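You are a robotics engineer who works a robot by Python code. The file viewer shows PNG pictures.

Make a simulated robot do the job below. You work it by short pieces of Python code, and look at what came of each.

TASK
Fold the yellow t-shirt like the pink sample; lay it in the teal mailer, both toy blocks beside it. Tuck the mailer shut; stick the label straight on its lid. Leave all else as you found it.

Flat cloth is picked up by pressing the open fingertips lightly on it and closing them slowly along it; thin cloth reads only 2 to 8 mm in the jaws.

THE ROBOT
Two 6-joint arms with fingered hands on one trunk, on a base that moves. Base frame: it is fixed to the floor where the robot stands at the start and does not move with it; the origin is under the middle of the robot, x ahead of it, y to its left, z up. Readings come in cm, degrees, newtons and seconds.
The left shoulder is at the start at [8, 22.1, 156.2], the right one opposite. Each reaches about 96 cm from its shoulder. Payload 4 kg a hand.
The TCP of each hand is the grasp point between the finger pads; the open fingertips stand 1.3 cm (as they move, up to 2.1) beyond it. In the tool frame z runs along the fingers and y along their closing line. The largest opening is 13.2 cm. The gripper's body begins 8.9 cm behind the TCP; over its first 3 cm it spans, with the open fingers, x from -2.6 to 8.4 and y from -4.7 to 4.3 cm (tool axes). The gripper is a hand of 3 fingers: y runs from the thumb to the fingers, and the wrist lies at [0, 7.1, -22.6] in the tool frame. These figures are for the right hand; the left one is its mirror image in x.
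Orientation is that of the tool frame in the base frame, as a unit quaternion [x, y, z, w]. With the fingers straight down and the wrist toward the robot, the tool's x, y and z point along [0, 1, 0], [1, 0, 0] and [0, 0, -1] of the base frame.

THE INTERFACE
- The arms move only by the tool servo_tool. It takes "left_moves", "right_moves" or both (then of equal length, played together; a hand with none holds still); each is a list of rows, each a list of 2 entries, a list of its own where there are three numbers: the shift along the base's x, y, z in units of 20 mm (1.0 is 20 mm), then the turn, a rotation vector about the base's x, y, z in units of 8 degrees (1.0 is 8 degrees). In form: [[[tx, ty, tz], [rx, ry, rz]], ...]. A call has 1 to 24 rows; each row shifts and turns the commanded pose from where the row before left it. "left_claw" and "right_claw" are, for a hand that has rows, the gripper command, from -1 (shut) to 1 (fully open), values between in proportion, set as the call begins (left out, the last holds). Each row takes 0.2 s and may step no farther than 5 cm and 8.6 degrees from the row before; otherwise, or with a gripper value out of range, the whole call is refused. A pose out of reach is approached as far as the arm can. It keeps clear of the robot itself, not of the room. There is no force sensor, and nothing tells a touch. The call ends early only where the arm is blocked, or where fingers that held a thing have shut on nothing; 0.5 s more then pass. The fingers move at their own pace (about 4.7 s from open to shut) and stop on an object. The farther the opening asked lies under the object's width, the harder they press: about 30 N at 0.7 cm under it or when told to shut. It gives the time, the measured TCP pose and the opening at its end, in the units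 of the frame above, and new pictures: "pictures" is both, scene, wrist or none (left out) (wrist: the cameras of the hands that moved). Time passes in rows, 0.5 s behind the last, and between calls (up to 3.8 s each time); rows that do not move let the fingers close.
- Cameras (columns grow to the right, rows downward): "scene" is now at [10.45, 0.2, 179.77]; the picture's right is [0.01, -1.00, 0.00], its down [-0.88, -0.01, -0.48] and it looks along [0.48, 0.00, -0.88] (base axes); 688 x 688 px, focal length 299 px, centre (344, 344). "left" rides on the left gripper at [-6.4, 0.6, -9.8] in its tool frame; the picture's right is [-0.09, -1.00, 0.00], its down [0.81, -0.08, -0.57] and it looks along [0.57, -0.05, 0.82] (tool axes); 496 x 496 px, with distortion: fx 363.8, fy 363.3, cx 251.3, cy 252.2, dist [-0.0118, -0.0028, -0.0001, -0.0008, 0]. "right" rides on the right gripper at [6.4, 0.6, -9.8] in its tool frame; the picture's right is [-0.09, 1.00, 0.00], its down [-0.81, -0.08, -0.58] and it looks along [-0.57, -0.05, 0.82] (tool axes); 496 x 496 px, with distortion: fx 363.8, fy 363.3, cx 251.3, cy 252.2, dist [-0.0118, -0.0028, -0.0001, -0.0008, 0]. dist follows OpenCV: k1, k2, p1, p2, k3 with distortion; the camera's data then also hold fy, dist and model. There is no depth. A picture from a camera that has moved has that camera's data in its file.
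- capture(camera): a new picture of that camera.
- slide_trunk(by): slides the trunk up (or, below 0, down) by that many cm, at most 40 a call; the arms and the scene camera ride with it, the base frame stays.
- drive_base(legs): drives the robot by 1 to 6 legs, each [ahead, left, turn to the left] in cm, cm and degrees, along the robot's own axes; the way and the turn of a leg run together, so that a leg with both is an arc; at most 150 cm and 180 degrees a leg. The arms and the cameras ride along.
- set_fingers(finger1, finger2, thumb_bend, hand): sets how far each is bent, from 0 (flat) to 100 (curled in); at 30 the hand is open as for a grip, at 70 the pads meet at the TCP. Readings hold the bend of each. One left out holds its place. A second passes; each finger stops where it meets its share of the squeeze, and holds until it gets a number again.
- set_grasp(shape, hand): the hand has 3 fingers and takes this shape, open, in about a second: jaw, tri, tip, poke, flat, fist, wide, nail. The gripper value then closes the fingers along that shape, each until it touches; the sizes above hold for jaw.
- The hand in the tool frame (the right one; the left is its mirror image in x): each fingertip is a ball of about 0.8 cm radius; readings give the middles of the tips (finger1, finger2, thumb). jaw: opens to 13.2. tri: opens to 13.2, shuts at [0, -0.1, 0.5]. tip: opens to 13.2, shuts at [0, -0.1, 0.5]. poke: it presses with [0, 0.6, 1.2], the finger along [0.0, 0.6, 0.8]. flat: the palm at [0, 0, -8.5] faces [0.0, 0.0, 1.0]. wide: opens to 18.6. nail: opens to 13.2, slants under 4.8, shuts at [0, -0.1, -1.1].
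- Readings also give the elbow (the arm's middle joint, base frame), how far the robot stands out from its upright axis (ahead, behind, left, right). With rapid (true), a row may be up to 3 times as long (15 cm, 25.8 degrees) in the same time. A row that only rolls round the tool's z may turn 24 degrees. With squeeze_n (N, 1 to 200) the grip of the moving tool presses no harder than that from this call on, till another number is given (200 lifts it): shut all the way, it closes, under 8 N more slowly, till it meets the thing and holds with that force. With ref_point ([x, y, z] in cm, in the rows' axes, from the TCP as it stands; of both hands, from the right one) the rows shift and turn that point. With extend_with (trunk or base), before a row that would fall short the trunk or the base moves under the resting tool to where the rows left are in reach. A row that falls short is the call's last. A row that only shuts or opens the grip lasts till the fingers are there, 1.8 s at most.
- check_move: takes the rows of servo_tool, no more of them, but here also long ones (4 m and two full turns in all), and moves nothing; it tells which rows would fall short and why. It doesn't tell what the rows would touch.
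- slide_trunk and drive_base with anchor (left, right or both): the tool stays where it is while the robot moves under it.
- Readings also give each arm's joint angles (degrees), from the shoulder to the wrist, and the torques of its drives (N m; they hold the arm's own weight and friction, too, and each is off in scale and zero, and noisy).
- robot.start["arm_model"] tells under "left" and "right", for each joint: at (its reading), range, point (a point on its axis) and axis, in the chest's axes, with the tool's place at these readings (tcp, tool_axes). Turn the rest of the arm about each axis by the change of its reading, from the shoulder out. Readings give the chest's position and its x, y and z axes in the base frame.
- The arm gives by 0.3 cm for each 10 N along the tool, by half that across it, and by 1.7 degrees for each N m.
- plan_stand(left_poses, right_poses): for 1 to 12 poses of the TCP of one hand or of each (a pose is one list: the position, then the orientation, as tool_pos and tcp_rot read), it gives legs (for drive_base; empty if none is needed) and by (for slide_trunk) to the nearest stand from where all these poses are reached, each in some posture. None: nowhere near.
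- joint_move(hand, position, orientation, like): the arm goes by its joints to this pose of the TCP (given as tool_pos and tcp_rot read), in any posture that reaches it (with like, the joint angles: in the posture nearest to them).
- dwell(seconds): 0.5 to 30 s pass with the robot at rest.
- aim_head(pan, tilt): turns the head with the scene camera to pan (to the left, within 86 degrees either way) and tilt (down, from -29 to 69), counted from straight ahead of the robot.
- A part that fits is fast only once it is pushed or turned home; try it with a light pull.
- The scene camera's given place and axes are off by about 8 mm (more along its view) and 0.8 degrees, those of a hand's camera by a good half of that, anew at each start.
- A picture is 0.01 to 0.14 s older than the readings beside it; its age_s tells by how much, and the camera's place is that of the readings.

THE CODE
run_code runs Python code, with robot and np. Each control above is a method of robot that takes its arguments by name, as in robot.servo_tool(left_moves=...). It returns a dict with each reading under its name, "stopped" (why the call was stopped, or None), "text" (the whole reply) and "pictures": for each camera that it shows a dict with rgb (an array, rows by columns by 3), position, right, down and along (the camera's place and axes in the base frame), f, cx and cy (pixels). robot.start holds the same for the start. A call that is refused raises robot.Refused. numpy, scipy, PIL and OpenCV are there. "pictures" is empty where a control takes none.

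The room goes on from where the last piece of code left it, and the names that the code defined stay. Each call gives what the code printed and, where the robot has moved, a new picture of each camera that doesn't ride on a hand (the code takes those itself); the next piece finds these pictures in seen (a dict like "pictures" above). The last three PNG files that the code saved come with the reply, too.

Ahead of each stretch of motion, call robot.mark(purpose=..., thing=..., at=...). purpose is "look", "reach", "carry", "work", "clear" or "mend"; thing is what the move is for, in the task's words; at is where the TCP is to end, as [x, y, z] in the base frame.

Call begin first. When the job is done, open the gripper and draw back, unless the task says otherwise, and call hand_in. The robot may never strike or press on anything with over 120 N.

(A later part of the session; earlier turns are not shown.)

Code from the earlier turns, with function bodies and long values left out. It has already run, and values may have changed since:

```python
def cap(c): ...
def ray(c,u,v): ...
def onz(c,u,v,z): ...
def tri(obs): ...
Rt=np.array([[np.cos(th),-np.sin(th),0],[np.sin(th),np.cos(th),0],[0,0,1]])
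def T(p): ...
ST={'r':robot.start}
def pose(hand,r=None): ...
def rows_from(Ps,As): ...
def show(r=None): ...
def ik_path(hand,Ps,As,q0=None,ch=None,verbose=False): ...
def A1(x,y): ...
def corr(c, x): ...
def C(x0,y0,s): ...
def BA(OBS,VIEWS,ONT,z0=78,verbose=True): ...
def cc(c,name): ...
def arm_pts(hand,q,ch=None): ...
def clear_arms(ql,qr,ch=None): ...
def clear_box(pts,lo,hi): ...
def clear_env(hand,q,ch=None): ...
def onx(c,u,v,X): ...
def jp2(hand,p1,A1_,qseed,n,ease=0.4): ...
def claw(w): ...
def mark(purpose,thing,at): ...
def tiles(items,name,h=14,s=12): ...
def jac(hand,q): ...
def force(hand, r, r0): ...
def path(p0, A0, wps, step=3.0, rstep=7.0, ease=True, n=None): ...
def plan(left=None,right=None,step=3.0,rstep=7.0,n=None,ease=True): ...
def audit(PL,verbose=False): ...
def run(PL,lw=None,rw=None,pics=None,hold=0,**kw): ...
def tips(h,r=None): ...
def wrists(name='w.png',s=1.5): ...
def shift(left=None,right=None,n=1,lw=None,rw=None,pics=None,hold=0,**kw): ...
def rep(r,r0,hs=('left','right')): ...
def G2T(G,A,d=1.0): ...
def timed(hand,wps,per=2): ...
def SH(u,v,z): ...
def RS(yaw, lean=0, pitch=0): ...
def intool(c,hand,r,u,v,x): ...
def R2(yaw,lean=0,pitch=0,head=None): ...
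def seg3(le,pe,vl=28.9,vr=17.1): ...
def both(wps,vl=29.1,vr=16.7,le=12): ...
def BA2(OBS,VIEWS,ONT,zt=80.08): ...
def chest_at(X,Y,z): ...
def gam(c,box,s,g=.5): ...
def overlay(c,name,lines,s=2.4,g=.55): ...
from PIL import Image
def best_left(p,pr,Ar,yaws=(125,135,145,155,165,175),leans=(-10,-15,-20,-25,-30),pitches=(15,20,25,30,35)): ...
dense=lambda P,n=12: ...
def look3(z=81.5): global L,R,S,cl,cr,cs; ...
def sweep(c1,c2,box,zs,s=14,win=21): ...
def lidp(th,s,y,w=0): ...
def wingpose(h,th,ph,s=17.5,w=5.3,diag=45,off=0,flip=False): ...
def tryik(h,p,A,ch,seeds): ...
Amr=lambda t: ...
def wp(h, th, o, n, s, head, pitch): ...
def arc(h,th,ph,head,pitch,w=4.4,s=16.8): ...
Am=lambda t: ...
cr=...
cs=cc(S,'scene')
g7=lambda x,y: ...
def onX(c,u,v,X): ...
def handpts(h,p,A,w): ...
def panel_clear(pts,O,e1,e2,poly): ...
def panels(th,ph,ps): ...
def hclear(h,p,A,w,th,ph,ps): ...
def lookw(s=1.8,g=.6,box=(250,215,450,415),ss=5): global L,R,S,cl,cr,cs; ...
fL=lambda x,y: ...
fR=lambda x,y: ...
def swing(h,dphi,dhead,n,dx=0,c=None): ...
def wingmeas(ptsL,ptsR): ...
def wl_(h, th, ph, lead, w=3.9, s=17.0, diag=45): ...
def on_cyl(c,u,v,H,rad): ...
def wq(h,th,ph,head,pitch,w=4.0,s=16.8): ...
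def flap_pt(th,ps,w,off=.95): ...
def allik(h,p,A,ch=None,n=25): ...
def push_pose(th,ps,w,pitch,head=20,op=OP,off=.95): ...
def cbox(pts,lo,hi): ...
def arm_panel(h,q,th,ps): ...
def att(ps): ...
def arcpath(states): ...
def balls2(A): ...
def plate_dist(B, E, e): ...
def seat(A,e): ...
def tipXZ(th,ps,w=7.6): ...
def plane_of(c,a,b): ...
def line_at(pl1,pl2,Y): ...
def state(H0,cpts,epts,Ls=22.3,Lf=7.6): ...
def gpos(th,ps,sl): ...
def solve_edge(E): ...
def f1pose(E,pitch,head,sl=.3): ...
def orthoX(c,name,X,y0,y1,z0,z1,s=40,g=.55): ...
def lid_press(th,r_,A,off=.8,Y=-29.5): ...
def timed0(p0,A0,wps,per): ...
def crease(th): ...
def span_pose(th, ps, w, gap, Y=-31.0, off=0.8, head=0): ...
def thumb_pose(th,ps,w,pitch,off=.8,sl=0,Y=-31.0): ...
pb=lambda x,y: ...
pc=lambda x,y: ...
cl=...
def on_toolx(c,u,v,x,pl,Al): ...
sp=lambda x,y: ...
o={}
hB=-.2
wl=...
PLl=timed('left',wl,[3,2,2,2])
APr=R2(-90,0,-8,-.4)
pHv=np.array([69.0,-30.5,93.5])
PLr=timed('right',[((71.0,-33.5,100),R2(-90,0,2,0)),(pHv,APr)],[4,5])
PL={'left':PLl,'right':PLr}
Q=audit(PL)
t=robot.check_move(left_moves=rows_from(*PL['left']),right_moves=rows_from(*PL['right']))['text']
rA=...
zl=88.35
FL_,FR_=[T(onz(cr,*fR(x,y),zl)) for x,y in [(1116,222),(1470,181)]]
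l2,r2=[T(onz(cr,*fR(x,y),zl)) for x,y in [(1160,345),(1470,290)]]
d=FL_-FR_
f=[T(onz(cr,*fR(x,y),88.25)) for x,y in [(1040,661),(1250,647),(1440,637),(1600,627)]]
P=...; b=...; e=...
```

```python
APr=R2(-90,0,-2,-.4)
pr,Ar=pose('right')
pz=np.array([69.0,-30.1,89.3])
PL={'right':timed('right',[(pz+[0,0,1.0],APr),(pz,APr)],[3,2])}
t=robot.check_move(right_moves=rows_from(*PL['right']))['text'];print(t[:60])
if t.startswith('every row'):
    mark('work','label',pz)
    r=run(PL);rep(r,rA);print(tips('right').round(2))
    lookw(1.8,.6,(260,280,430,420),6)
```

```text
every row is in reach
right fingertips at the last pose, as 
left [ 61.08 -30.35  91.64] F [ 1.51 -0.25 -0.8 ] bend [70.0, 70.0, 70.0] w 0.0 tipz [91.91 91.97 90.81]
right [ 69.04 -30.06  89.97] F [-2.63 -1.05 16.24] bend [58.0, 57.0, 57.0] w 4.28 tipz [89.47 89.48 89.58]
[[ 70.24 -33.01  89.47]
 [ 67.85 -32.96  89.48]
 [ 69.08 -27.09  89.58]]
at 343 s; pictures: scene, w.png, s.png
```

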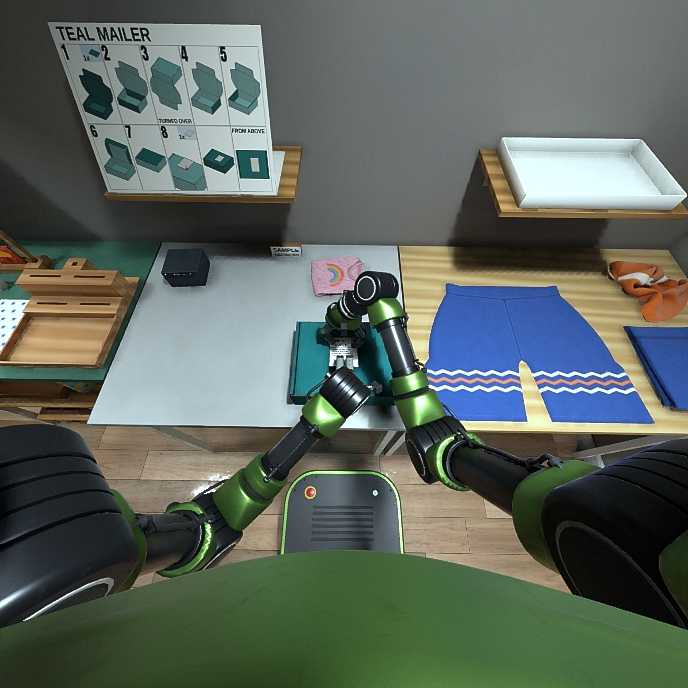

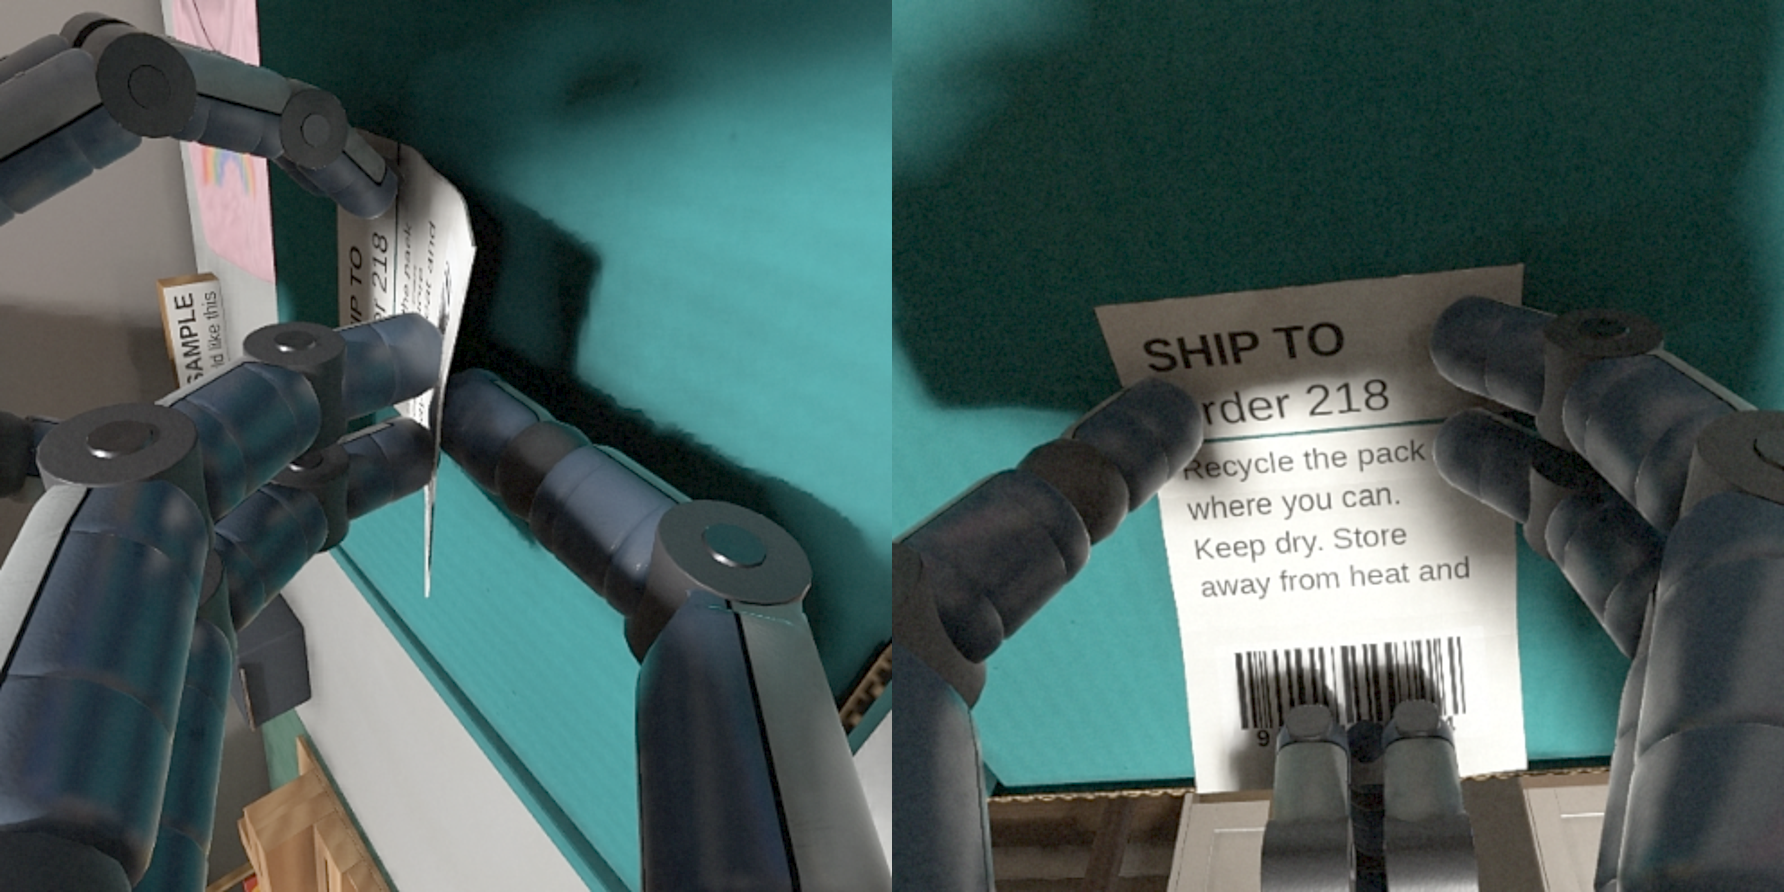

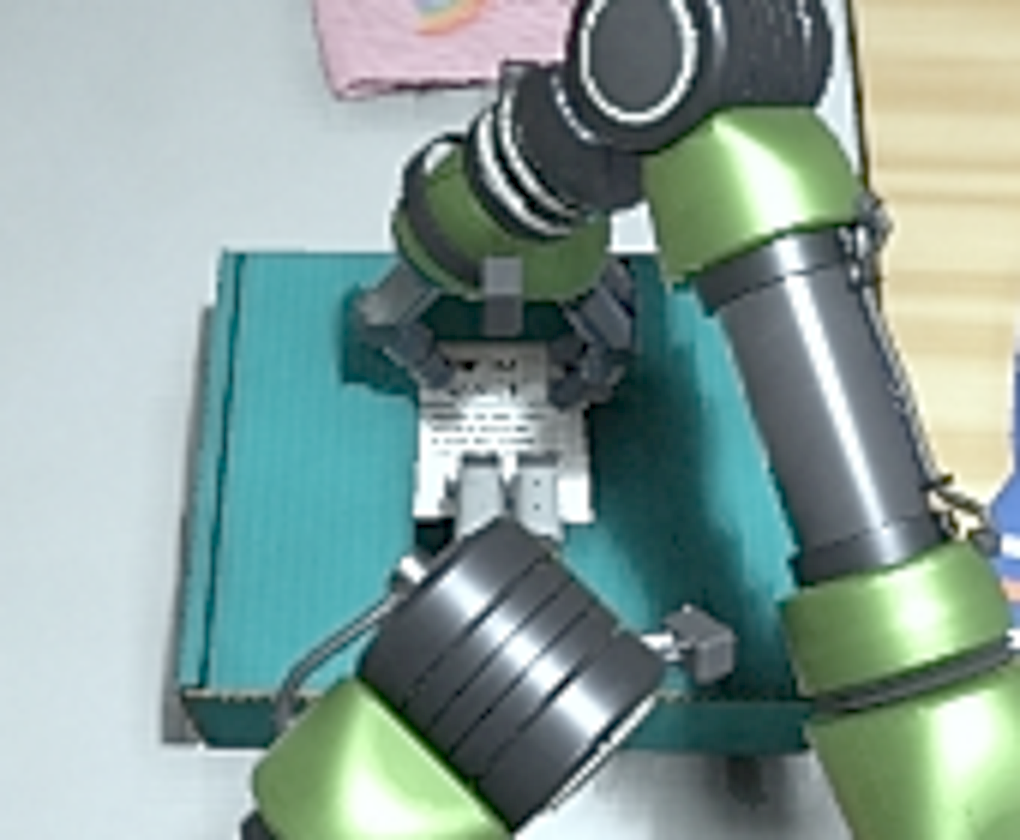

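```python
pl,Al=pose('left')
wl=[(pl+[-.3,0,.05],Al),(pl+[-4.2,0,.5],Al),((54.5,-24,96),R2(0,0,57,0)),((56,-5,101),R2(0,0,62,0))]
PL={'left':timed('left',wl,[3,3,3,6])}
Q=audit(PL);print(Q['left'][::3].round())
print([round(cbox(handpts('left',p,A,2.4),[53.5,-45,80],[76.5,-16,88.5]).min(),1) for p,A in zip(*PL['left'])])
t=robot.check_move(left_moves=rows_from(*PL['left']))['text'];print(t[:60])
if t.startswith('every row'):
    mark('clear','label',wl[-1][0])
    r=run(PL,lw=2.4);show()
    lookw(1.8,.6,(260,280,430,420),6)
```

```text
left n 15 ikerr 1.23 qend [ 13. -35.   0. 147.   5. -90. -12.] maxdq 16.0 env {'shelf': 38.4, 'stand': 45.7, 'table': 9.7, 'boxall': 1.4}
arms 3.1
[[ -46.  -10.    0.  119.  -10. -100.   43.]
 [ -46.  -10.    0.  120.  -10. -100.   44.]
 [ -52.  -14.    0.  124.  -11. -101.   49.]
 [ -49.  -24.    0.  137.  -13. -101.   45.]
 [ -29.  -34.    0.  146.   -9.  -95.   27.]
 [  13.  -35.    0.  147.    5.  -90.  -12.]]
[np.float64(0.0), np.float64(0.0), np.float64(0.0), np.float64(0.1), np.float64(0.1), np.float64(0.3), np.float64(0.5), np.float64(1.5), np.float64(3.2), np.float64(4.6), np.float64(5.5), np.float64(6.4), np.float64(7.2), np.float64(8.6), np.float64(10.9), np.float64(13.9)]
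left hand would fall short: row 13, 14, 15 (row 13: joint 3
at 343 s; pictures: scene
```

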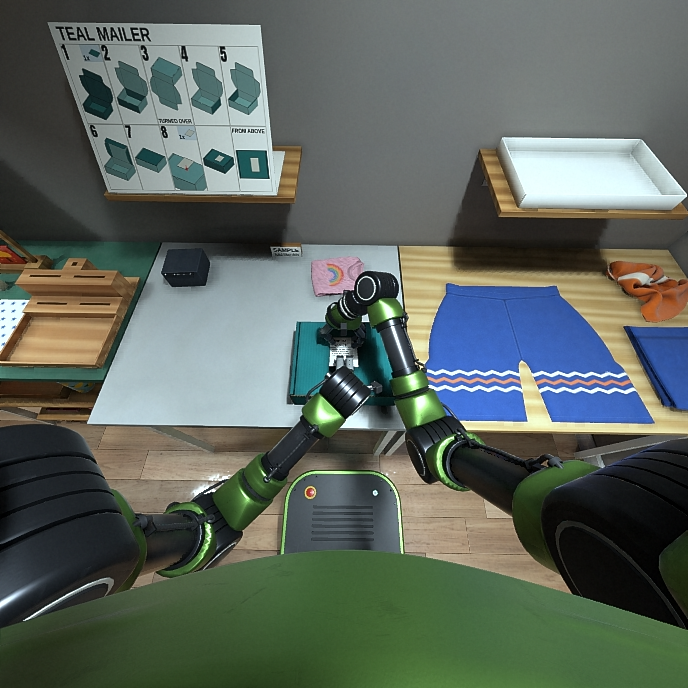

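```python
wl=[(pl+[-.1,0,.35],Al),(pl+[-4.2,0,1.0],Al),((56.5,-23,96),R2(0,0,56,0)),((63,-4,98),R2(0,0,60,0))]
PL={'left':timed('left',wl,[3,3,3,6])}
Q=audit(PL);print(Q['left'][::3].round())
print([round(cbox(handpts('left',p,A,2.0),[53.5,-45,80],[76.5,-16,88.5]).min(),1) for p,A in zip(*PL['left'])])
t=robot.check_move(left_moves=rows_from(*PL['left']))['text'];print(t[:60])
if t.startswith('every row'):
    mark('clear','label',wl[-1][0])
    r=run(PL,lw=2.0);show()
    lookw(1.8,.6,(260,280,430,420),6)
```

```text
left n 15 ikerr 0.0 qend [ 11. -22.   0. 138.   4. -96. -10.] maxdq 11.0 env {'shelf': 33.1, 'stand': 39.5, 'table': 9.7, 'boxall': 1.4}
arms 3.1
[[ -46.  -10.    0.  119.  -10. -100.   43.]
 [ -46.  -10.    0.  120.  -10. -100.   43.]
 [ -52.  -14.    0.  124.  -11. -102.   49.]
 [ -42.  -23.    0.  136.  -11. -101.   39.]
 [ -19.  -29.    0.  141.   -6.  -96.   18.]
 [  11.  -22.    0.  138.    4.  -96.  -10.]]
[np.float64(0.2), np.float64(0.2), np.float64(0.4), np.float64(0.5), np.float64(0.7), np.float64(0.9), np.float64(1.2), np.float64(2.0), np.float64(3.4), np.float64(4.4), np.float64(4.9), np.float64(5.3), np.float64(5.9), np.float64(7.6), np.float64(10.1), np.float64(13.0)]
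every row is in reach
left fingertips at the last pose, as n
t 347.9 base [ 17.42 -30.24] 25.2 chest z 140.27
left [63.04 -4.07 98.01] z [ 0.86  0.   -0.5 ] y [0.5  0.   0.86] w 2.08 q [10.6, -22.6, 0.0, 138.2, 3.5, -96.1, -9.4]
right [ 69.19 -29.9   89.94] z [-0.02 -0.   -1.  ] y [-0. -1.  0.] w 4.2 q [-19.2, 14.3, 0.0, 94.9, 38.0, -93.9, 117.5]
at 348 s; pictures: scene, w.png, s.png
```

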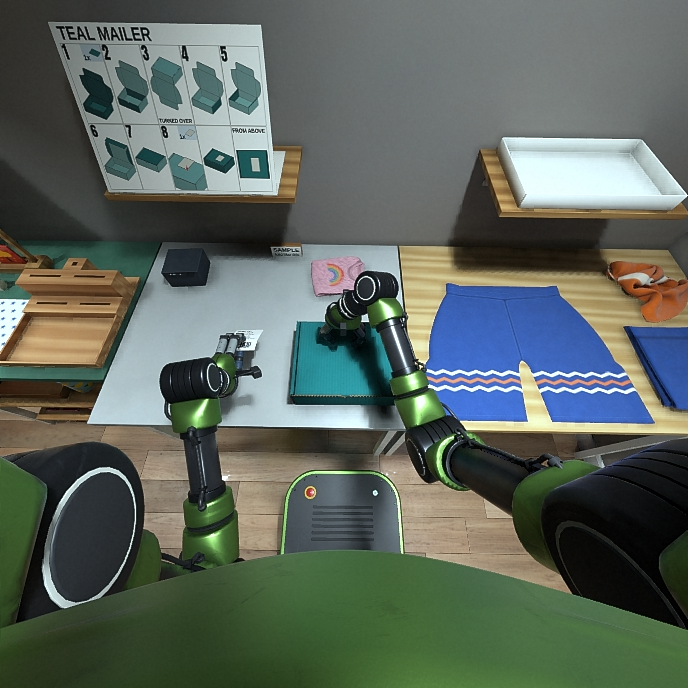

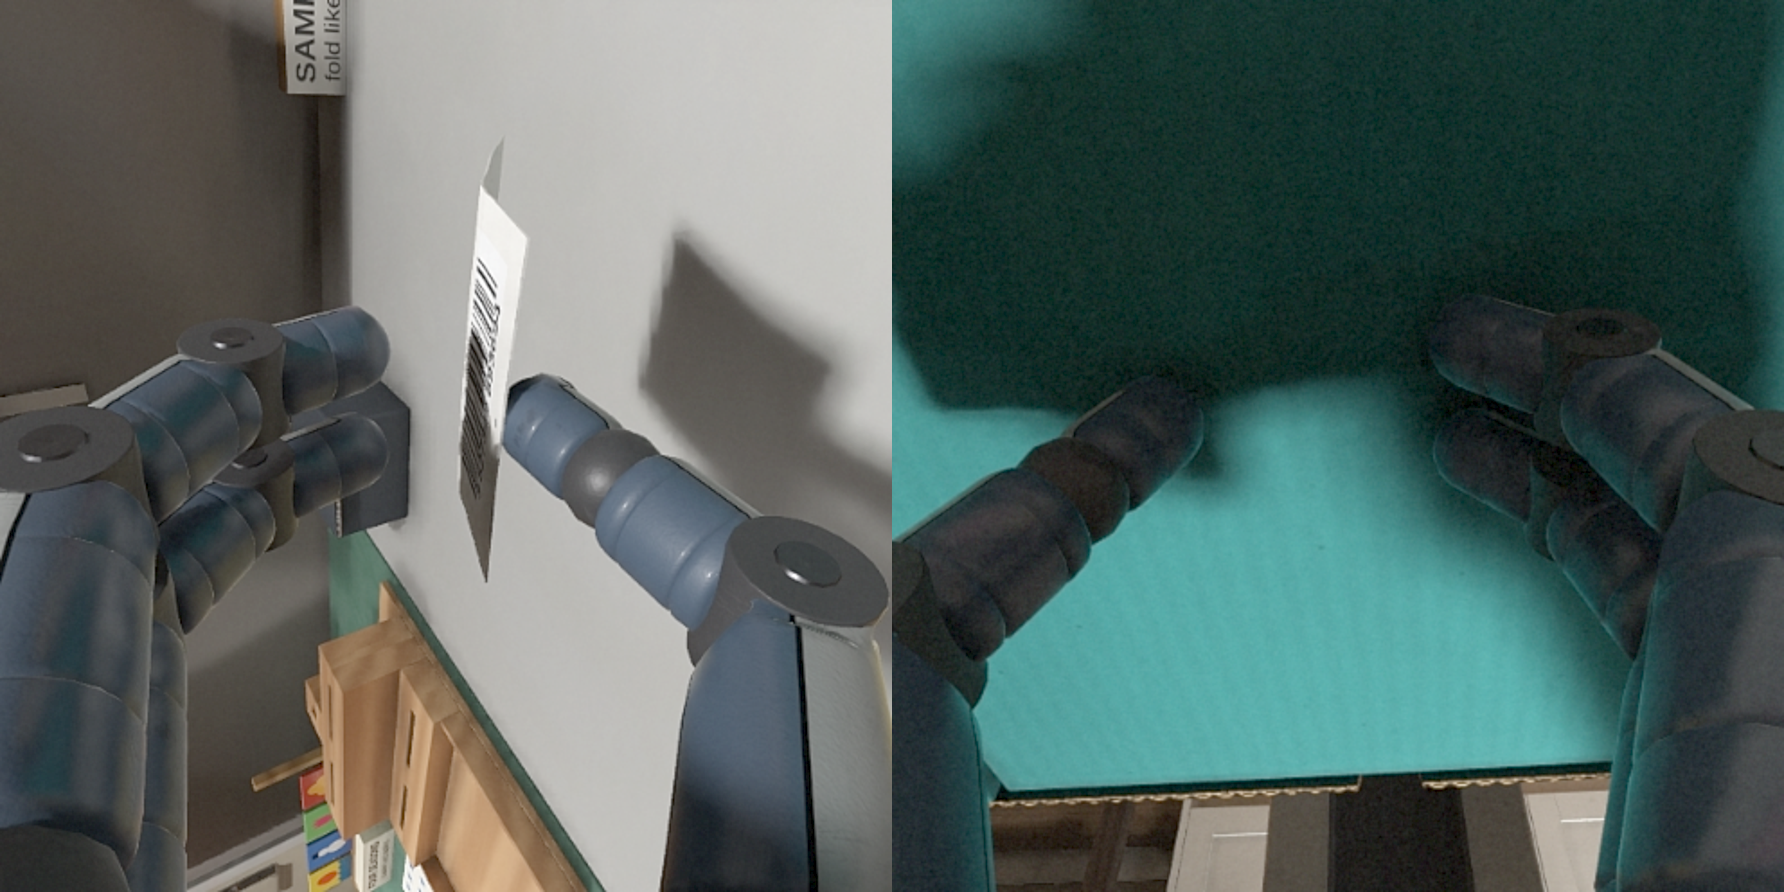

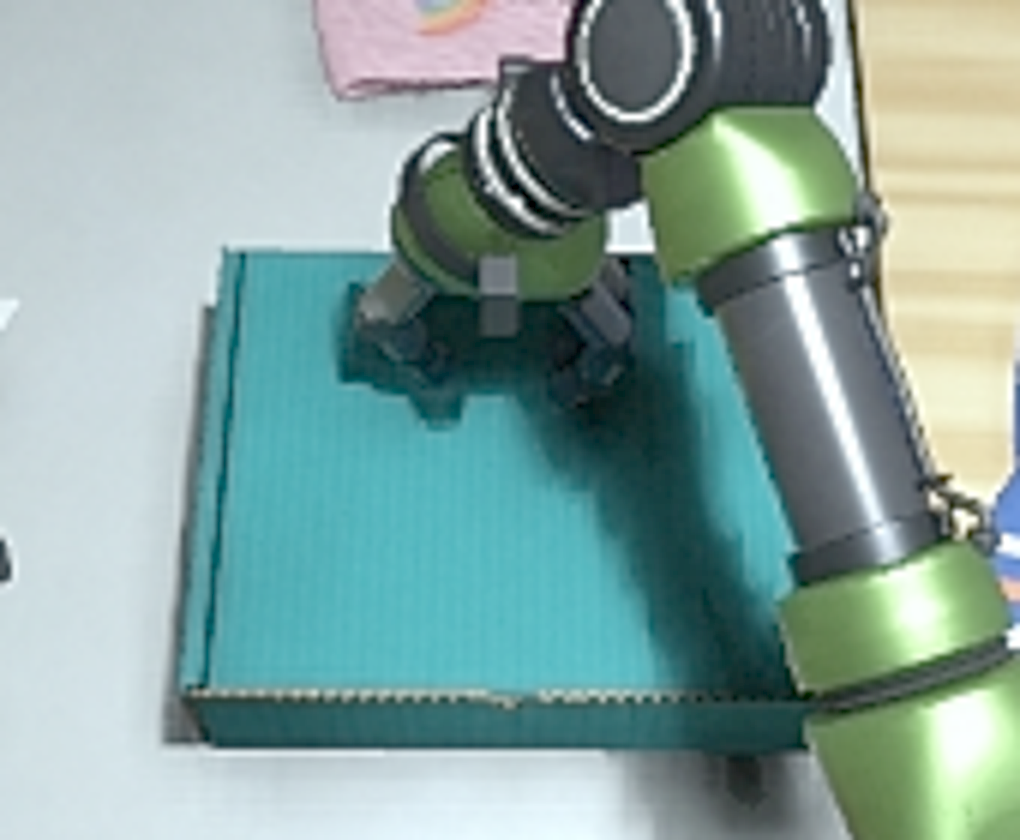

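```python
def capm(cam,n=5):
    c=[cap(cam) for _ in range(n)];o=dict(c[0]);o['rgb']=np.mean([x['rgb'] for x in c],axis=0).round().astype(np.uint8);return o
L=capm('left');S=capm('scene');cl=cc(L,'left');cs=cc(S,'scene')
Image.fromarray(np.hstack([gam(L,(220,60,360,340),4,.7),gam(L,(250,185,330,275),12.44,.6)[:1120]]) if False else gam(L,(220,60,360,340),4,.7)).save('a.png')
Image.fromarray(gam(L,(245,180,345,280),10,.55)).save('b.png')
Image.fromarray(gam(S,(205,315,285,385),12,.8)).save('c.png')
pl,Al=pose('left')
for nm,(x,y),tx in [('FR',(504,136),-3.83),('r2',(489,163),-3.83),('r3',(481,189),-3.83),('NR',(529,237),-3.83),('NL',(487,582),3.83),('l3',(459,490),3.83)]:print(nm,on_toolx(cl,*fL(x,y),tx,pl,Al))
print(ST['r']['left_fingertips'],ST['r']['left_bend']);rep(ST['r'],rA,('right',))
```

```text
FR [-3.83 -1.08  8.5 ]
r2 [-3.83 -0.51  4.76]
r3 [-3.83 -0.24  2.29]
NR [-3.83 -0.87 -0.49]
NL [ 3.83 -1.19 -0.24]
l3 [ 3.83 -0.59  3.  ]
[[-1.25, 1.75, 0.56], [1.22, 1.76, 0.42], [-0.04, -2.01, 0.38]] [64.0, 64.0, 64.0]
right [ 69.19 -29.9   89.94] F [ 1.07  2.3  14.45] bend [58.0, 57.0, 57.0] w 4.2 tipz [89.46 89.45 89.55]
at 348 s; pictures: a.png, b.png, c.png
```

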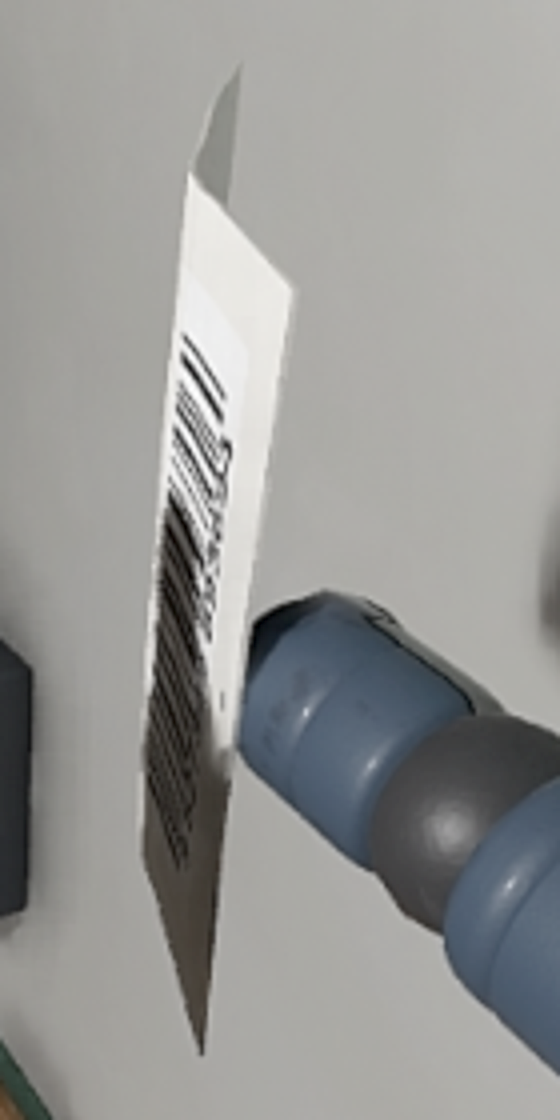

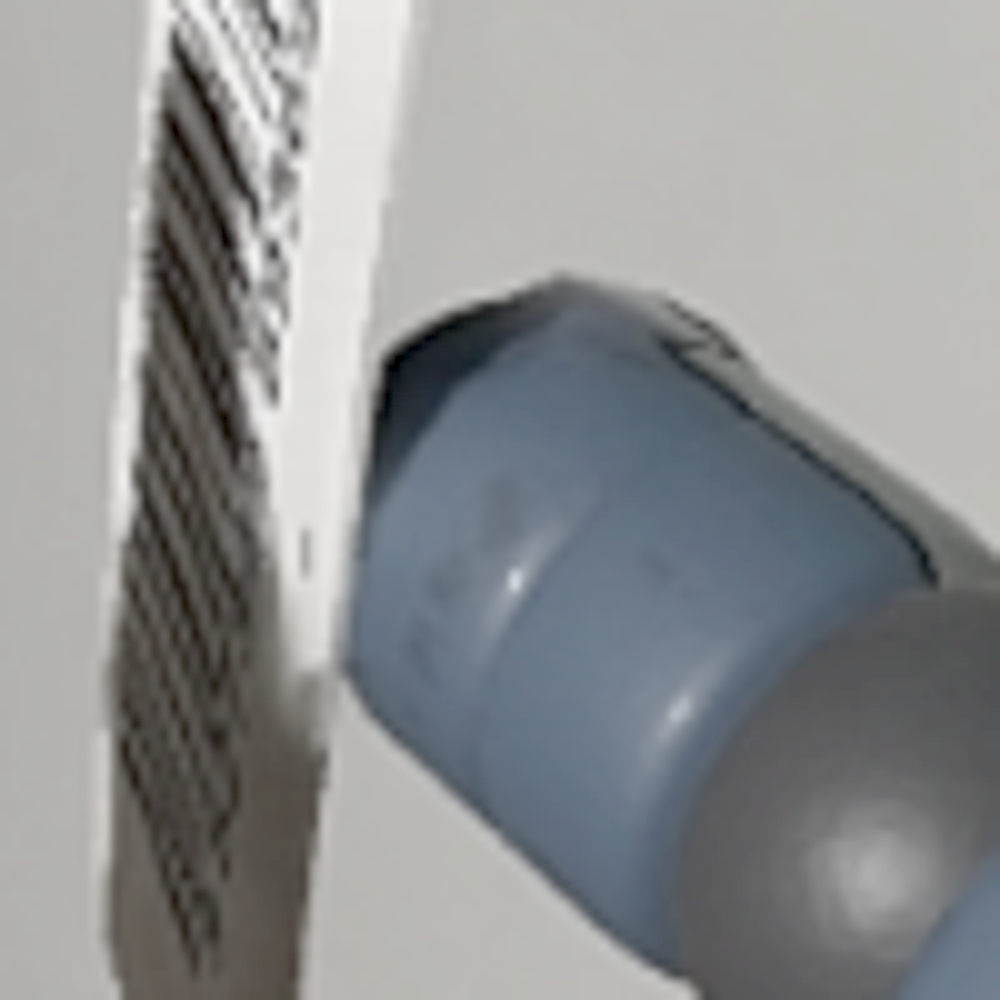

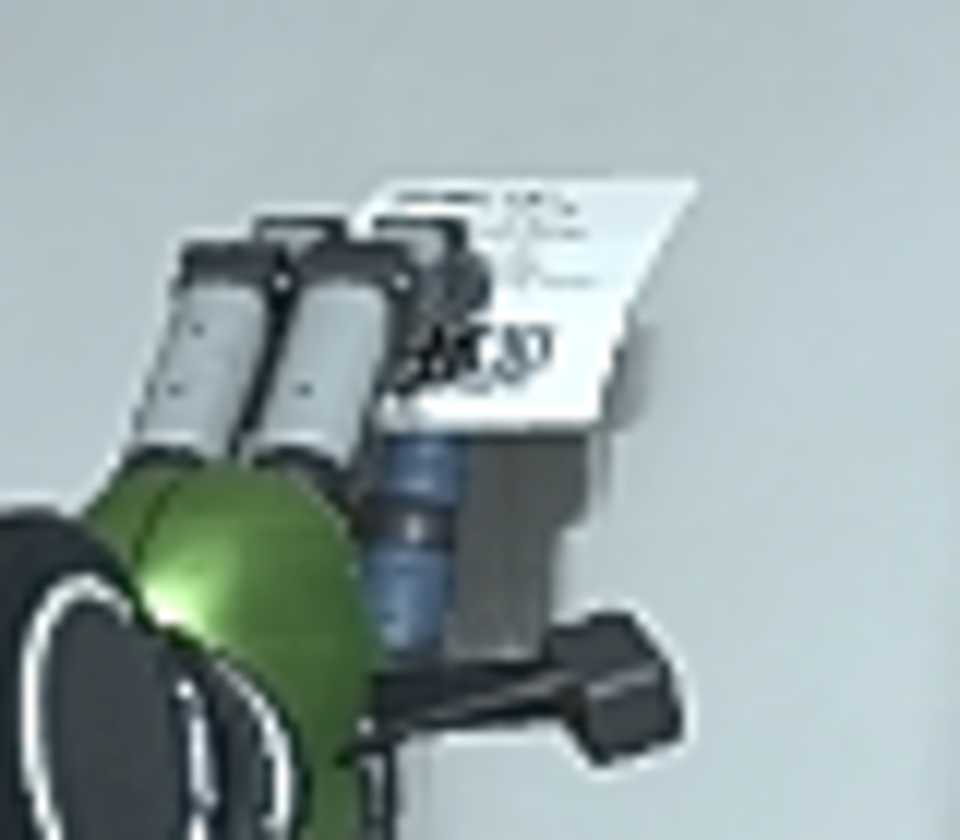

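```python
sp=lambda x,y:(205+x/12-.5,315+y/12-.5)
pa=lambda x,y:(220+x/4-.5,60+y/4-.5)
o={}
for k,a,b in [('FR',(241,62),(700,179)),('NR',(294,288),(602,431)),('kink',(190,172),(628,310))]:
    P,e=tri([(cl,*pa(*a)),(cs,*sp(*b))]);o[k]=T(P);print(k,o[k].round(2),'tool',(Al.T@(o[k]-pl)).round(2),np.round(e,2))
print(np.linalg.norm(o['FR']-o['kink'])+np.linalg.norm(o['NR']-o['kink']))
FLs=T(onz(cs,*sp(388,180),o['FR'][2]));print('FL',FLs.round(2),(Al.T@(FLs-pl)).round(2))
print(ST['r'].keys())
print(ST['r']['text'][:1500])
```

```text
FR [71.35 -7.63 91.7 ] tool [-3.58 -1.26 10.35] [0.03 0.03]
NR [61.54 -8.29 98.  ] tool [-4.22 -0.77 -1.3 ] [0.16 0.16]
kink [65.29 -7.94 96.36] tool [-3.88 -0.29  2.76] [0.09 0.09]
11.759115236711814
FL [71.27 -0.41 91.7 ] [ 3.63 -1.29 10.3 ]
dict_keys(['stopped', 'text', 't', 'left_tool_pos', 'left_tcp_rot', 'left_gripper_width', 'left_shape', 'left_bend', 'left_fingertips', 'left_joint angles', 'left_joint torques', 'left_elbow', 'right_tool_pos', 'right_tcp_rot', 'right_gripper_width', 'right_shape', 'right_bend', 'right_fingertips', 'right_joint angles', 'right_joint torques', 'right_elbow', "left joints allow a turn about the tool's z of", 'trunk travel left (down, up)', 'robot x, y, heading', 'stands out', 'chest position', 'chest axes', 'head pan, tilt', 'pictures'])
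t: 347.9
left_tool_pos: [58.65, 23.47, 98.01]
left_tcp_rot: [0.462, 0.734, 0.421, 0.265]
left_gripper_width: 2.08
left_shape: jaw
left_bend: [64.0, 64.0, 64.0]
left_fingertips: [[-1.25, 1.75, 0.56], [1.22, 1.76, 0.42], [-0.04, -2.01, 0.38]]
left_joint angles: [10.6, -22.6, 0.0, 138.2, 3.5, -96.1, -9.4]
left_joint torques: [-0.13, 1.81, -0.67, 9.46, 0.07, 0.43, -0.08]
left_elbow: [17.9, -2.5, 104.2]
right_tool_pos: [75.32, 2.8, 89.94]
right_tcp_rot: [0.975, 0.22, -0.011, 0.003]
right_gripper_width: 4.2
right_shape: jaw
right_bend: [58.0, 57.0, 57.0]
right_fingertips: [[1.23, 2.94, 0.46], [-1.16, 2.9, 0.52], [0.03, -2.97, 0.39]]
right_joint angles: [-19.2, 14.3, 0.0, 94.9, 38.0, -93.9, 117.5]
right_joint torques: [0.38, 7.04, 1.11, 2.0, -0.76, -0.61, 0.23]
right_elbow: [54.9, -27.0, 104.9]
left joints allow a turn about the tool's z of: [150.0, -60.0]
trunk travel left (down, up): [-65.4, 18.6]
robot x, y, heading: [28.74, -19.79, 25.2]
stands out: [61.0, 29.0, 31.0, 31.0]
chest position: [29.02, -19.4, 140.27]
chest axes: [[0.904, 0.4276, -0.0004], [-0.4276, 0.904, -0.0006], [0.0001, 0.0008, 1.0]]
head pan, tilt: [0.6, 61.4]
at 348 s; pictures: none, as the robot has not moved
```

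```python
pH=np.array([63.2,-30.5,96.9]);AH=R2(0,0,55,-1)
PLl=timed('left',[((63.2,-18,98.5),R2(0,0,57,-.5)),(pH,AH)],[6,7])
pW=np.array([72,-31.5,99]);AW=R2(-90,0,0,-.4)
pr,Ar=pose('right')
PLr=timed0(pz,APr,[(pz+[.3,0,3.5],APr),(pW,AW)],[2,4]);PLr=(PLr[0]+[PLr[0][-1]]*7,PLr[1]+[PLr[1][-1]]*7)
PL={'left':PLl,'right':PLr}
Q=audit(PL);print(Q['left'][-1].round(),Q['right'][-1].round())
print([round((p+A@np.array([0,-1.27,10.33]))[2],1) for p,A in zip(*PL['left'])])
t=robot.check_move(left_moves=rows_from(*PL['left']),right_moves=rows_from(*PL['right']))['text'];print(t[:60])
if t.startswith('every row'):
    mark('mend','label',pH)
    r=run(PL);show();rA=r
    lookw(1.8,.6,(260,280,430,420),6)
```

```text
left n 13 ikerr 0.0 qend [ -44.   -5.    0.  124.  -11. -107.   39.] maxdq 7.0 env {'shelf': 32.7, 'stand': 39.5, 'table': 15.0, 'boxall': 6.7}
right n 13 ikerr 0.0 qend [ -17.   22.    0.  100.   39. -104.  123.] maxdq 2.0 env {'shelf': 19.5, 'stand': 51.6, 'table': 7.4, 'boxall': -0.9}
arms 4.0
[ -44.   -5.    0.  124.  -11. -107.   39.] [ -17.   22.    0.  100.   39. -104.  123.]
[np.float64(91.7), np.float64(91.8), np.float64(91.9), np.float64(91.9), np.float64(91.9), np.float64(91.9), np.float64(91.8), np.float64(91.7), np.float64(91.6), np.float64(91.4), np.float64(91.1), np.float64(90.7), np.float64(90.4), np.float64(89.9)]
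every row is in reach
left fingertips at the last pose, as n
t 351.9 base [ 17.42 -30.24] 25.2 chest z 140.26
left [ 63.22 -30.47  96.91] z [ 0.82 -0.02 -0.57] y [ 0.57 -0.01  0.82] w 2.04 q [-44.0, -6.1, 0.0, 124.8, -10.6, -106.8, 39.1]
right [ 72.01 -31.49  99.  ] z [-0.  0. -1.] y [-0. -1. -0.] w 4.28 q [-16.7, 21.2, 0.0, 100.9, 39.5, -104.6, 123.1]
at 352 s; pictures: scene, w.png, s.png
```

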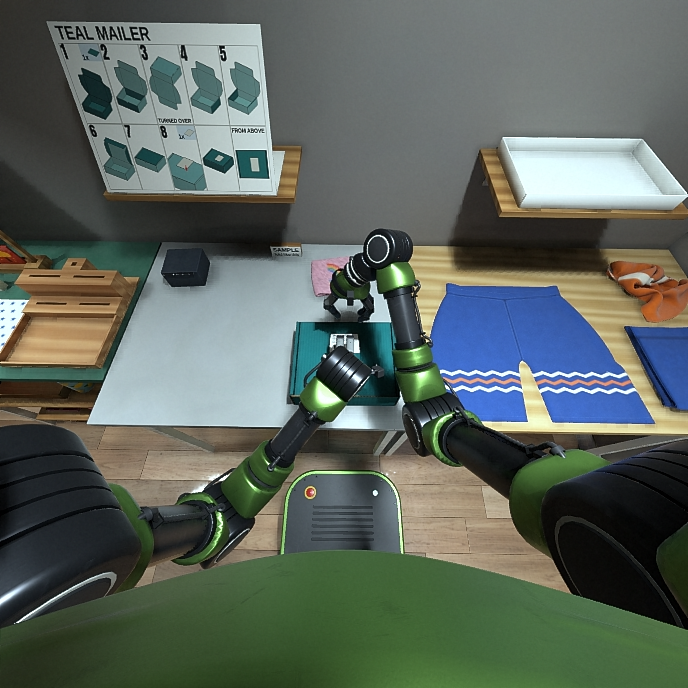

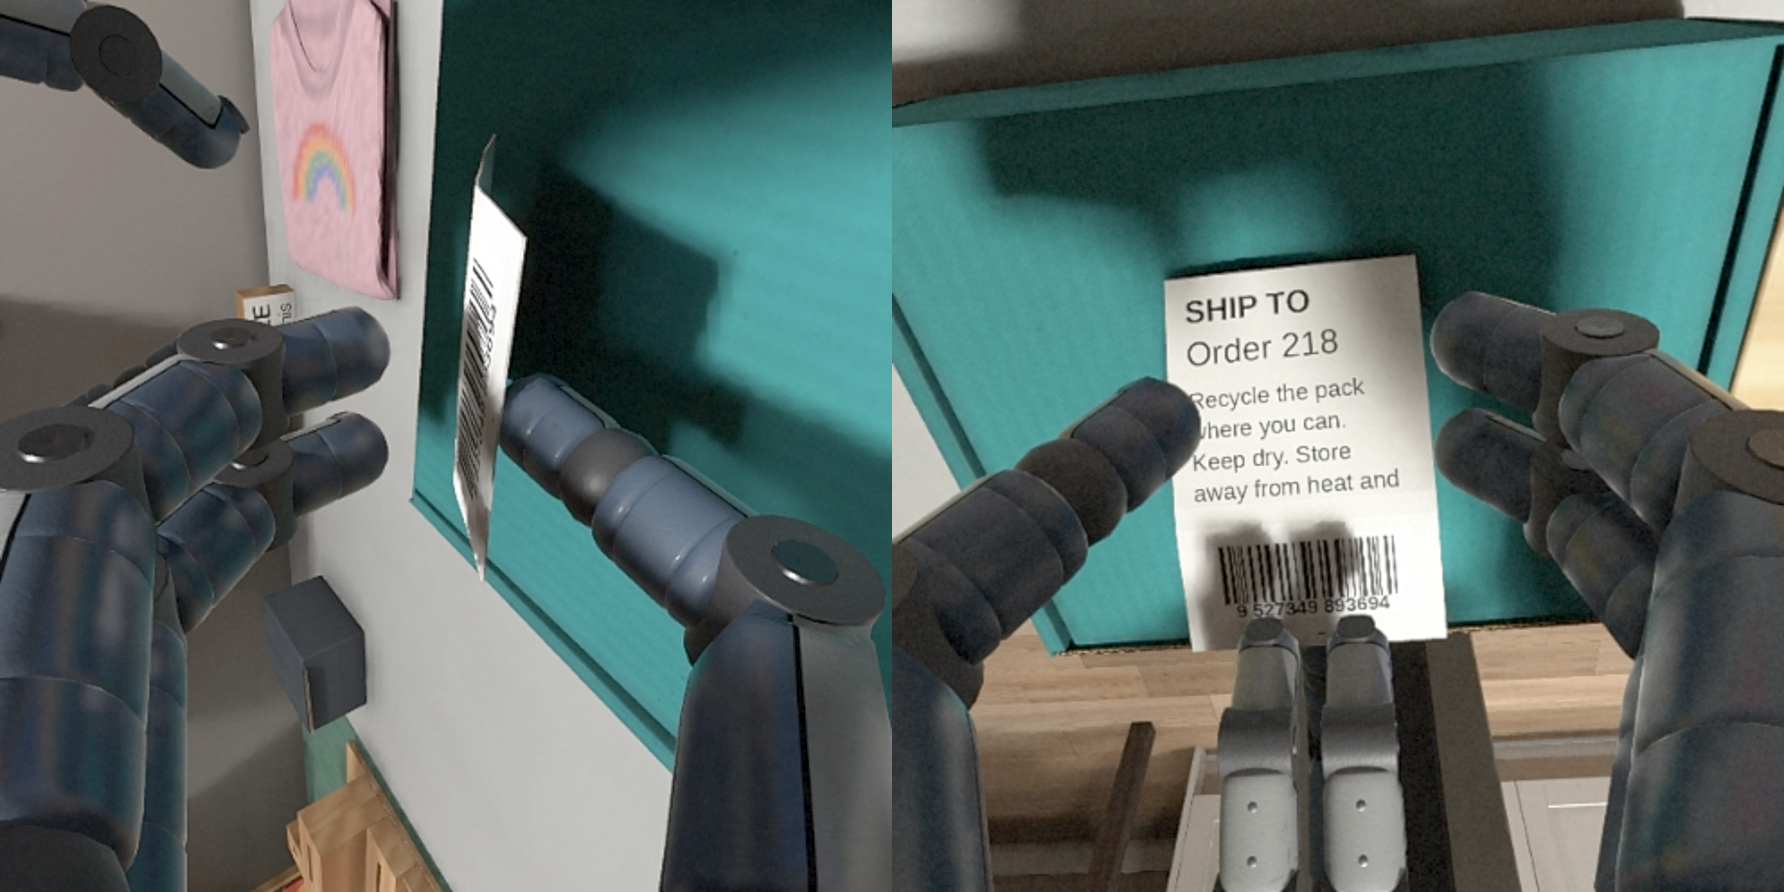

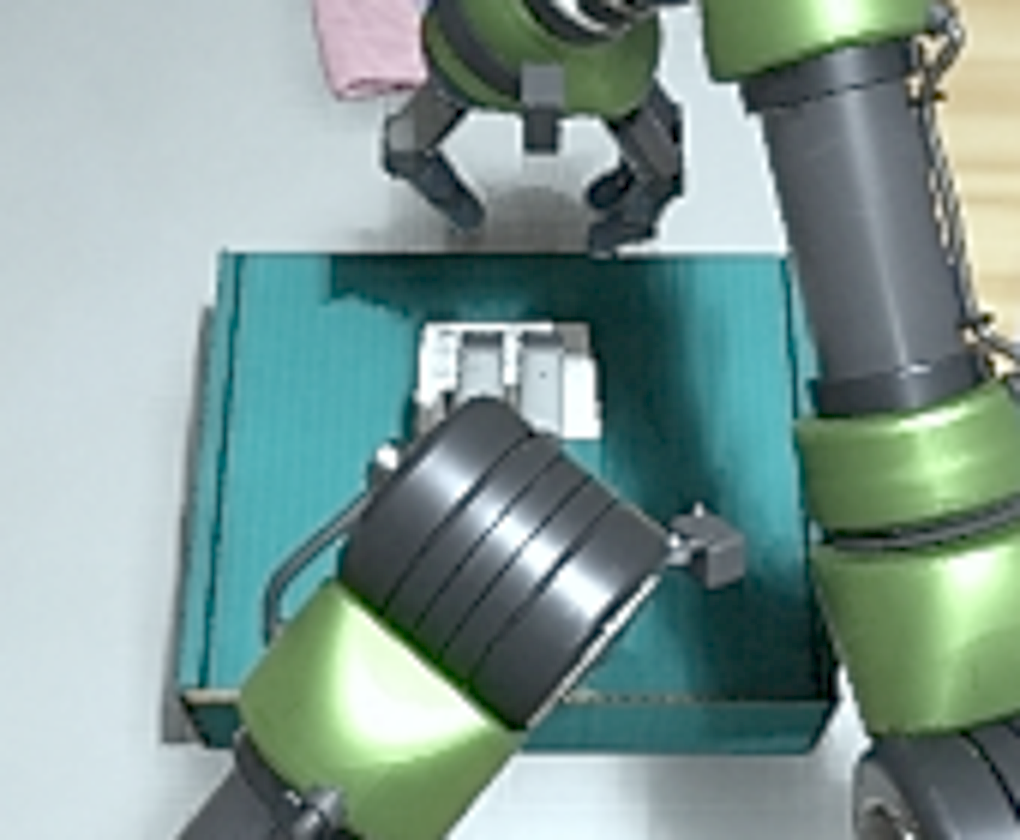

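```python
sp=lambda x,y:(260+x/6-.5,280+y/6-.5)
pl,Al=pose('left');o={}
for k,obs in dict(FR=[(cr,*fR(1415,254)),(cl,*fL(496,133))],NR=[(cr,*fR(1447,637)),(cl,*fL(526,237))],NL=[(cr,*fR(1192,650)),(cl,*fL(483,580))],FLs=[(cr,*fR(1165,279)),(cs,*sp(422,322))],FRs=[(cr,*fR(1415,254)),(cs,*sp(588,322))],kinkR=[(cr,*fR(1437,490)),(cl,*fL(476,186))]).items():
    P,e=tri(obs);o[k]=T(P);print(k,o[k].round(2),'tool',(Al.T@(o[k]-pl)).round(2),np.round(e,2))
n=np.cross(o['NL']-o['NR'],o['kinkR']-o['NR']);n/=np.linalg.norm(n)
oo,d=ray(cr,*fR(1321,633));oo=T(oo);d=Rt.T@d;P=oo+d*((o['NR']-oo)@n)/(d@n);print('dash',P.round(2),(Al.T@(P-pl)).round(2),'thumb',tips('left')[2].round(2),ST['r']['left_fingertips'][2],'dist',((tips('left')[2]-o['NR'])@n).round(2))
for a,b in (('FLs','FRs'),('NL','NR')):d=o[a]-o[b];print(a,np.degrees(np.arctan2(-d[0],d[1])).round(2),'roll',np.degrees(np.arctan2(d[2],d[1])).round(1),np.linalg.norm(d).round(2))
d=o['FR']-o['NR'];print('side yaw',np.degrees(np.arctan2(d[1],d[0])).round(2));d=o['FLs']-o['NL'];print('side yaw',np.degrees(np.arctan2(d[1],d[0])).round(2))
b=[T(onz(cr,*fR(x,y),88.4)) for x,y in [(900,127),(1775,36),(1075,651),(1595,624),(1052,653)]];print(np.round(b,2))
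print('box scene',{k:T(onz(cs,*sp(x,y),88.3)).round(2).tolist() for k,(x,y) in dict(BL=(220,249),FL=(177,695),FR=(838,701)).items()})
Rm=capm('right');Image.fromarray(gam(Rm,(150,250,330,380),6,.8)).save('a.png')
```

```text
FR [ 71.84 -34.1   89.6 ] tool [-3.41 -1.07 11.32] [0.04 0.04]
NR [ 62.72 -34.12  96.13] tool [-3.65 -0.91  0.11] [0.02 0.02]
NL [ 62.63 -26.5   95.96] tool [ 3.96 -1.14 -0.03] [0.02 0.02]
FLs [ 71.7  -26.41  89.27] tool [ 4.28 -1.46 11.23] [0.08 0.08]
FRs [ 71.74 -34.17  89.32] tool [-3.48 -1.35 11.39] [0.09 0.09]
kinkR [ 66.63 -34.03  94.21] tool [-3.48 -0.26  4.41] [0.06 0.06]
dash [ 62.98 -30.44  95.9 ] [ 0.03 -0.97  0.37] thumb [ 62.48 -30.49  95.14] [-0.03, -1.88, 0.4] dist 0.9
FLs 0.27 roll -0.4 7.76
NL 0.69 roll -1.2 7.61
side yaw 0.09
side yaw 0.6
[[ 76.46 -19.88  88.4 ]
 [ 76.35 -43.81  88.4 ]
 [ 53.88 -17.26  88.4 ]
 [ 53.46 -41.81  88.4 ]
 [ 53.84 -16.11  88.4 ]]
box scene {'BL': [76.42, -16.18, 88.3], 'FL': [53.52, -16.15, 88.3], 'FR': [53.39, -44.82, 88.3]}
at 352 s; pictures: a.png
```

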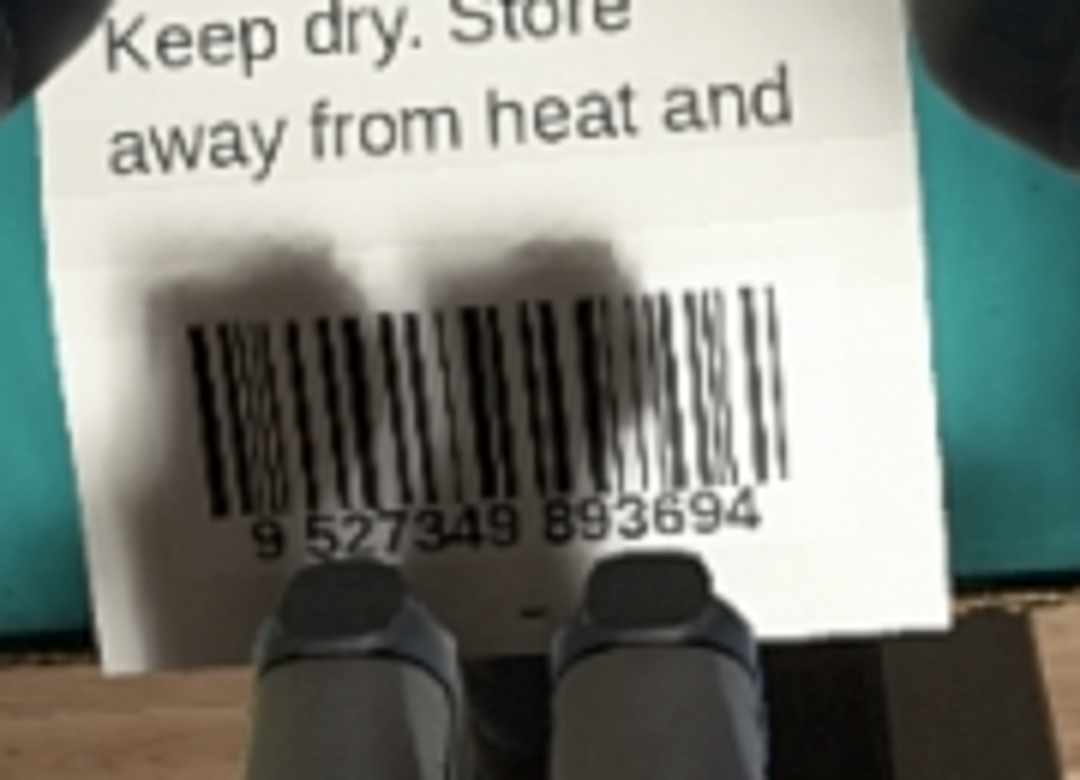

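```python
print('thumb distal joint',on_toolx(cl,*fL(605,473),0,pl,Al),'knuckle',on_toolx(cl,*fL(803,562),-1.0,pl,Al),'tip',on_toolx(cl,*fL(545,417),0,pl,Al))
print('finger distal joint',on_toolx(cl,*fL(228,338),-2.15,pl,Al),'knuckle',on_toolx(cl,*fL(50,440),-2.25,pl,Al))
Ht=np.array([.25,-.35,3.9])   # joint between near and middle third, tool frame
Fx=70.9;ZL=88.45
def lay(h,p,hd=-1.6):
    A=R2(0,0,p,hd);H=np.array([Fx-np.sqrt((7.72-.025*h)**2-h*h),-30.47,ZL+h]);return H-A@Ht,A
print('now H',(pl+Al@Ht).round(2))
q=np.array(ST['r']['left_joint angles'])
for h,p in [(5,55),(3.5,51),(2,46),(.9,42),(.15,40),(.1,38)]:
    P,A=lay(h,p);Qq,E=ik_path('left',[P],[A],q0=q);q=Qq[0]
    print(h,p,P.round(2),q.round(),E.round(2),'thumb',(P+A@np.array([0,-1.9,.4])).round(2),'dj',(P+A@on_toolx(cl,*fL(605,473),0,pl,Al)).round(2),'kn',(P+A@on_toolx(cl,*fL(803,562),-1.0,pl,Al)).round(2))
for X in (69,65.6):
    A=R2(-90,0,-2,-.4);qr,e=tryik('right',(X,-30.45,89.7),A,None,[ST['r']['right_joint angles']])
    a=handpts('left',P,R2(0,0,38,-1.6),2.0);b=handpts('right',np.array([X,-30.45,89.7]),A,4.2)
    print(X,qr.round(),clear_arms(q,qr).round(1),(np.linalg.norm(a[:,None,:3]-b[None,:,:3],axis=2)-a[:,None,3]-b[None,:,3]).min().round(1))
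```

```text
thumb distal joint [ 0.   -2.81 -1.08] knuckle [-1.   -4.69 -4.17] tip [ 0.   -1.93  0.68]
finger distal joint [-2.15  3.56 -1.31] knuckle [-2.25  4.67 -4.4 ]
now H [ 66.23 -30.29  94.4 ]
5 55 [ 62.18 -30.64  95.97] [ -45.   -7.    0.  124.  -11. -106.   40.] [0.] thumb [ 61.42 -30.62  94.19] dj [ 59.69 -30.57  94.29] kn [ 56.05 -31.47  94.52]
3.5 51 [ 61.3  -30.64  94.68] [ -44.   -7.    0.  123.   -8. -108.   40.] [0.] thumb [ 60.42 -30.62  92.95] dj [ 58.69 -30.57  93.17] kn [ 55.08 -31.47  93.66]
2 46 [ 60.93 -30.65  93.41] [ -43.   -5.    0.  121.   -4. -111.   40.] [0.] thumb [ 59.9  -30.62  91.77] dj [ 58.2  -30.57  92.14] kn [ 54.64 -31.47  92.93]
0.9 42 [ 60.9  -30.65  92.48] [ -41.   -4.    0.  120.   -1. -114.   39.] [0.] thumb [ 59.76 -30.62  90.91] dj [ 58.09 -30.58  91.4 ] kn [ 54.6  -31.48  92.44]
0.15 40 [ 60.94 -30.66  91.81] [ -40.   -3.    0.  118.    0. -115.   39.] [0.] thumb [ 59.74 -30.62  90.28] dj [ 58.09 -30.58  90.83] kn [ 54.64 -31.48  91.99]
0.1 38 [ 61.05 -30.66  91.84] [ -40.   -3.    0.  117.    1. -115.   39.] [0.72] thumb [ 59.8  -30.63  90.35] dj [ 58.17 -30.58  90.96] kn [ 54.76 -31.49  92.24]
69 [-19.  14.   0.  94.  38. -94. 118.] 2.5 3.1
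65.6 [-20.  10.   0. 101.  38. -95. 120.] 0.7 0.4
at 352 s; pictures: none, as the robot has not moved
```

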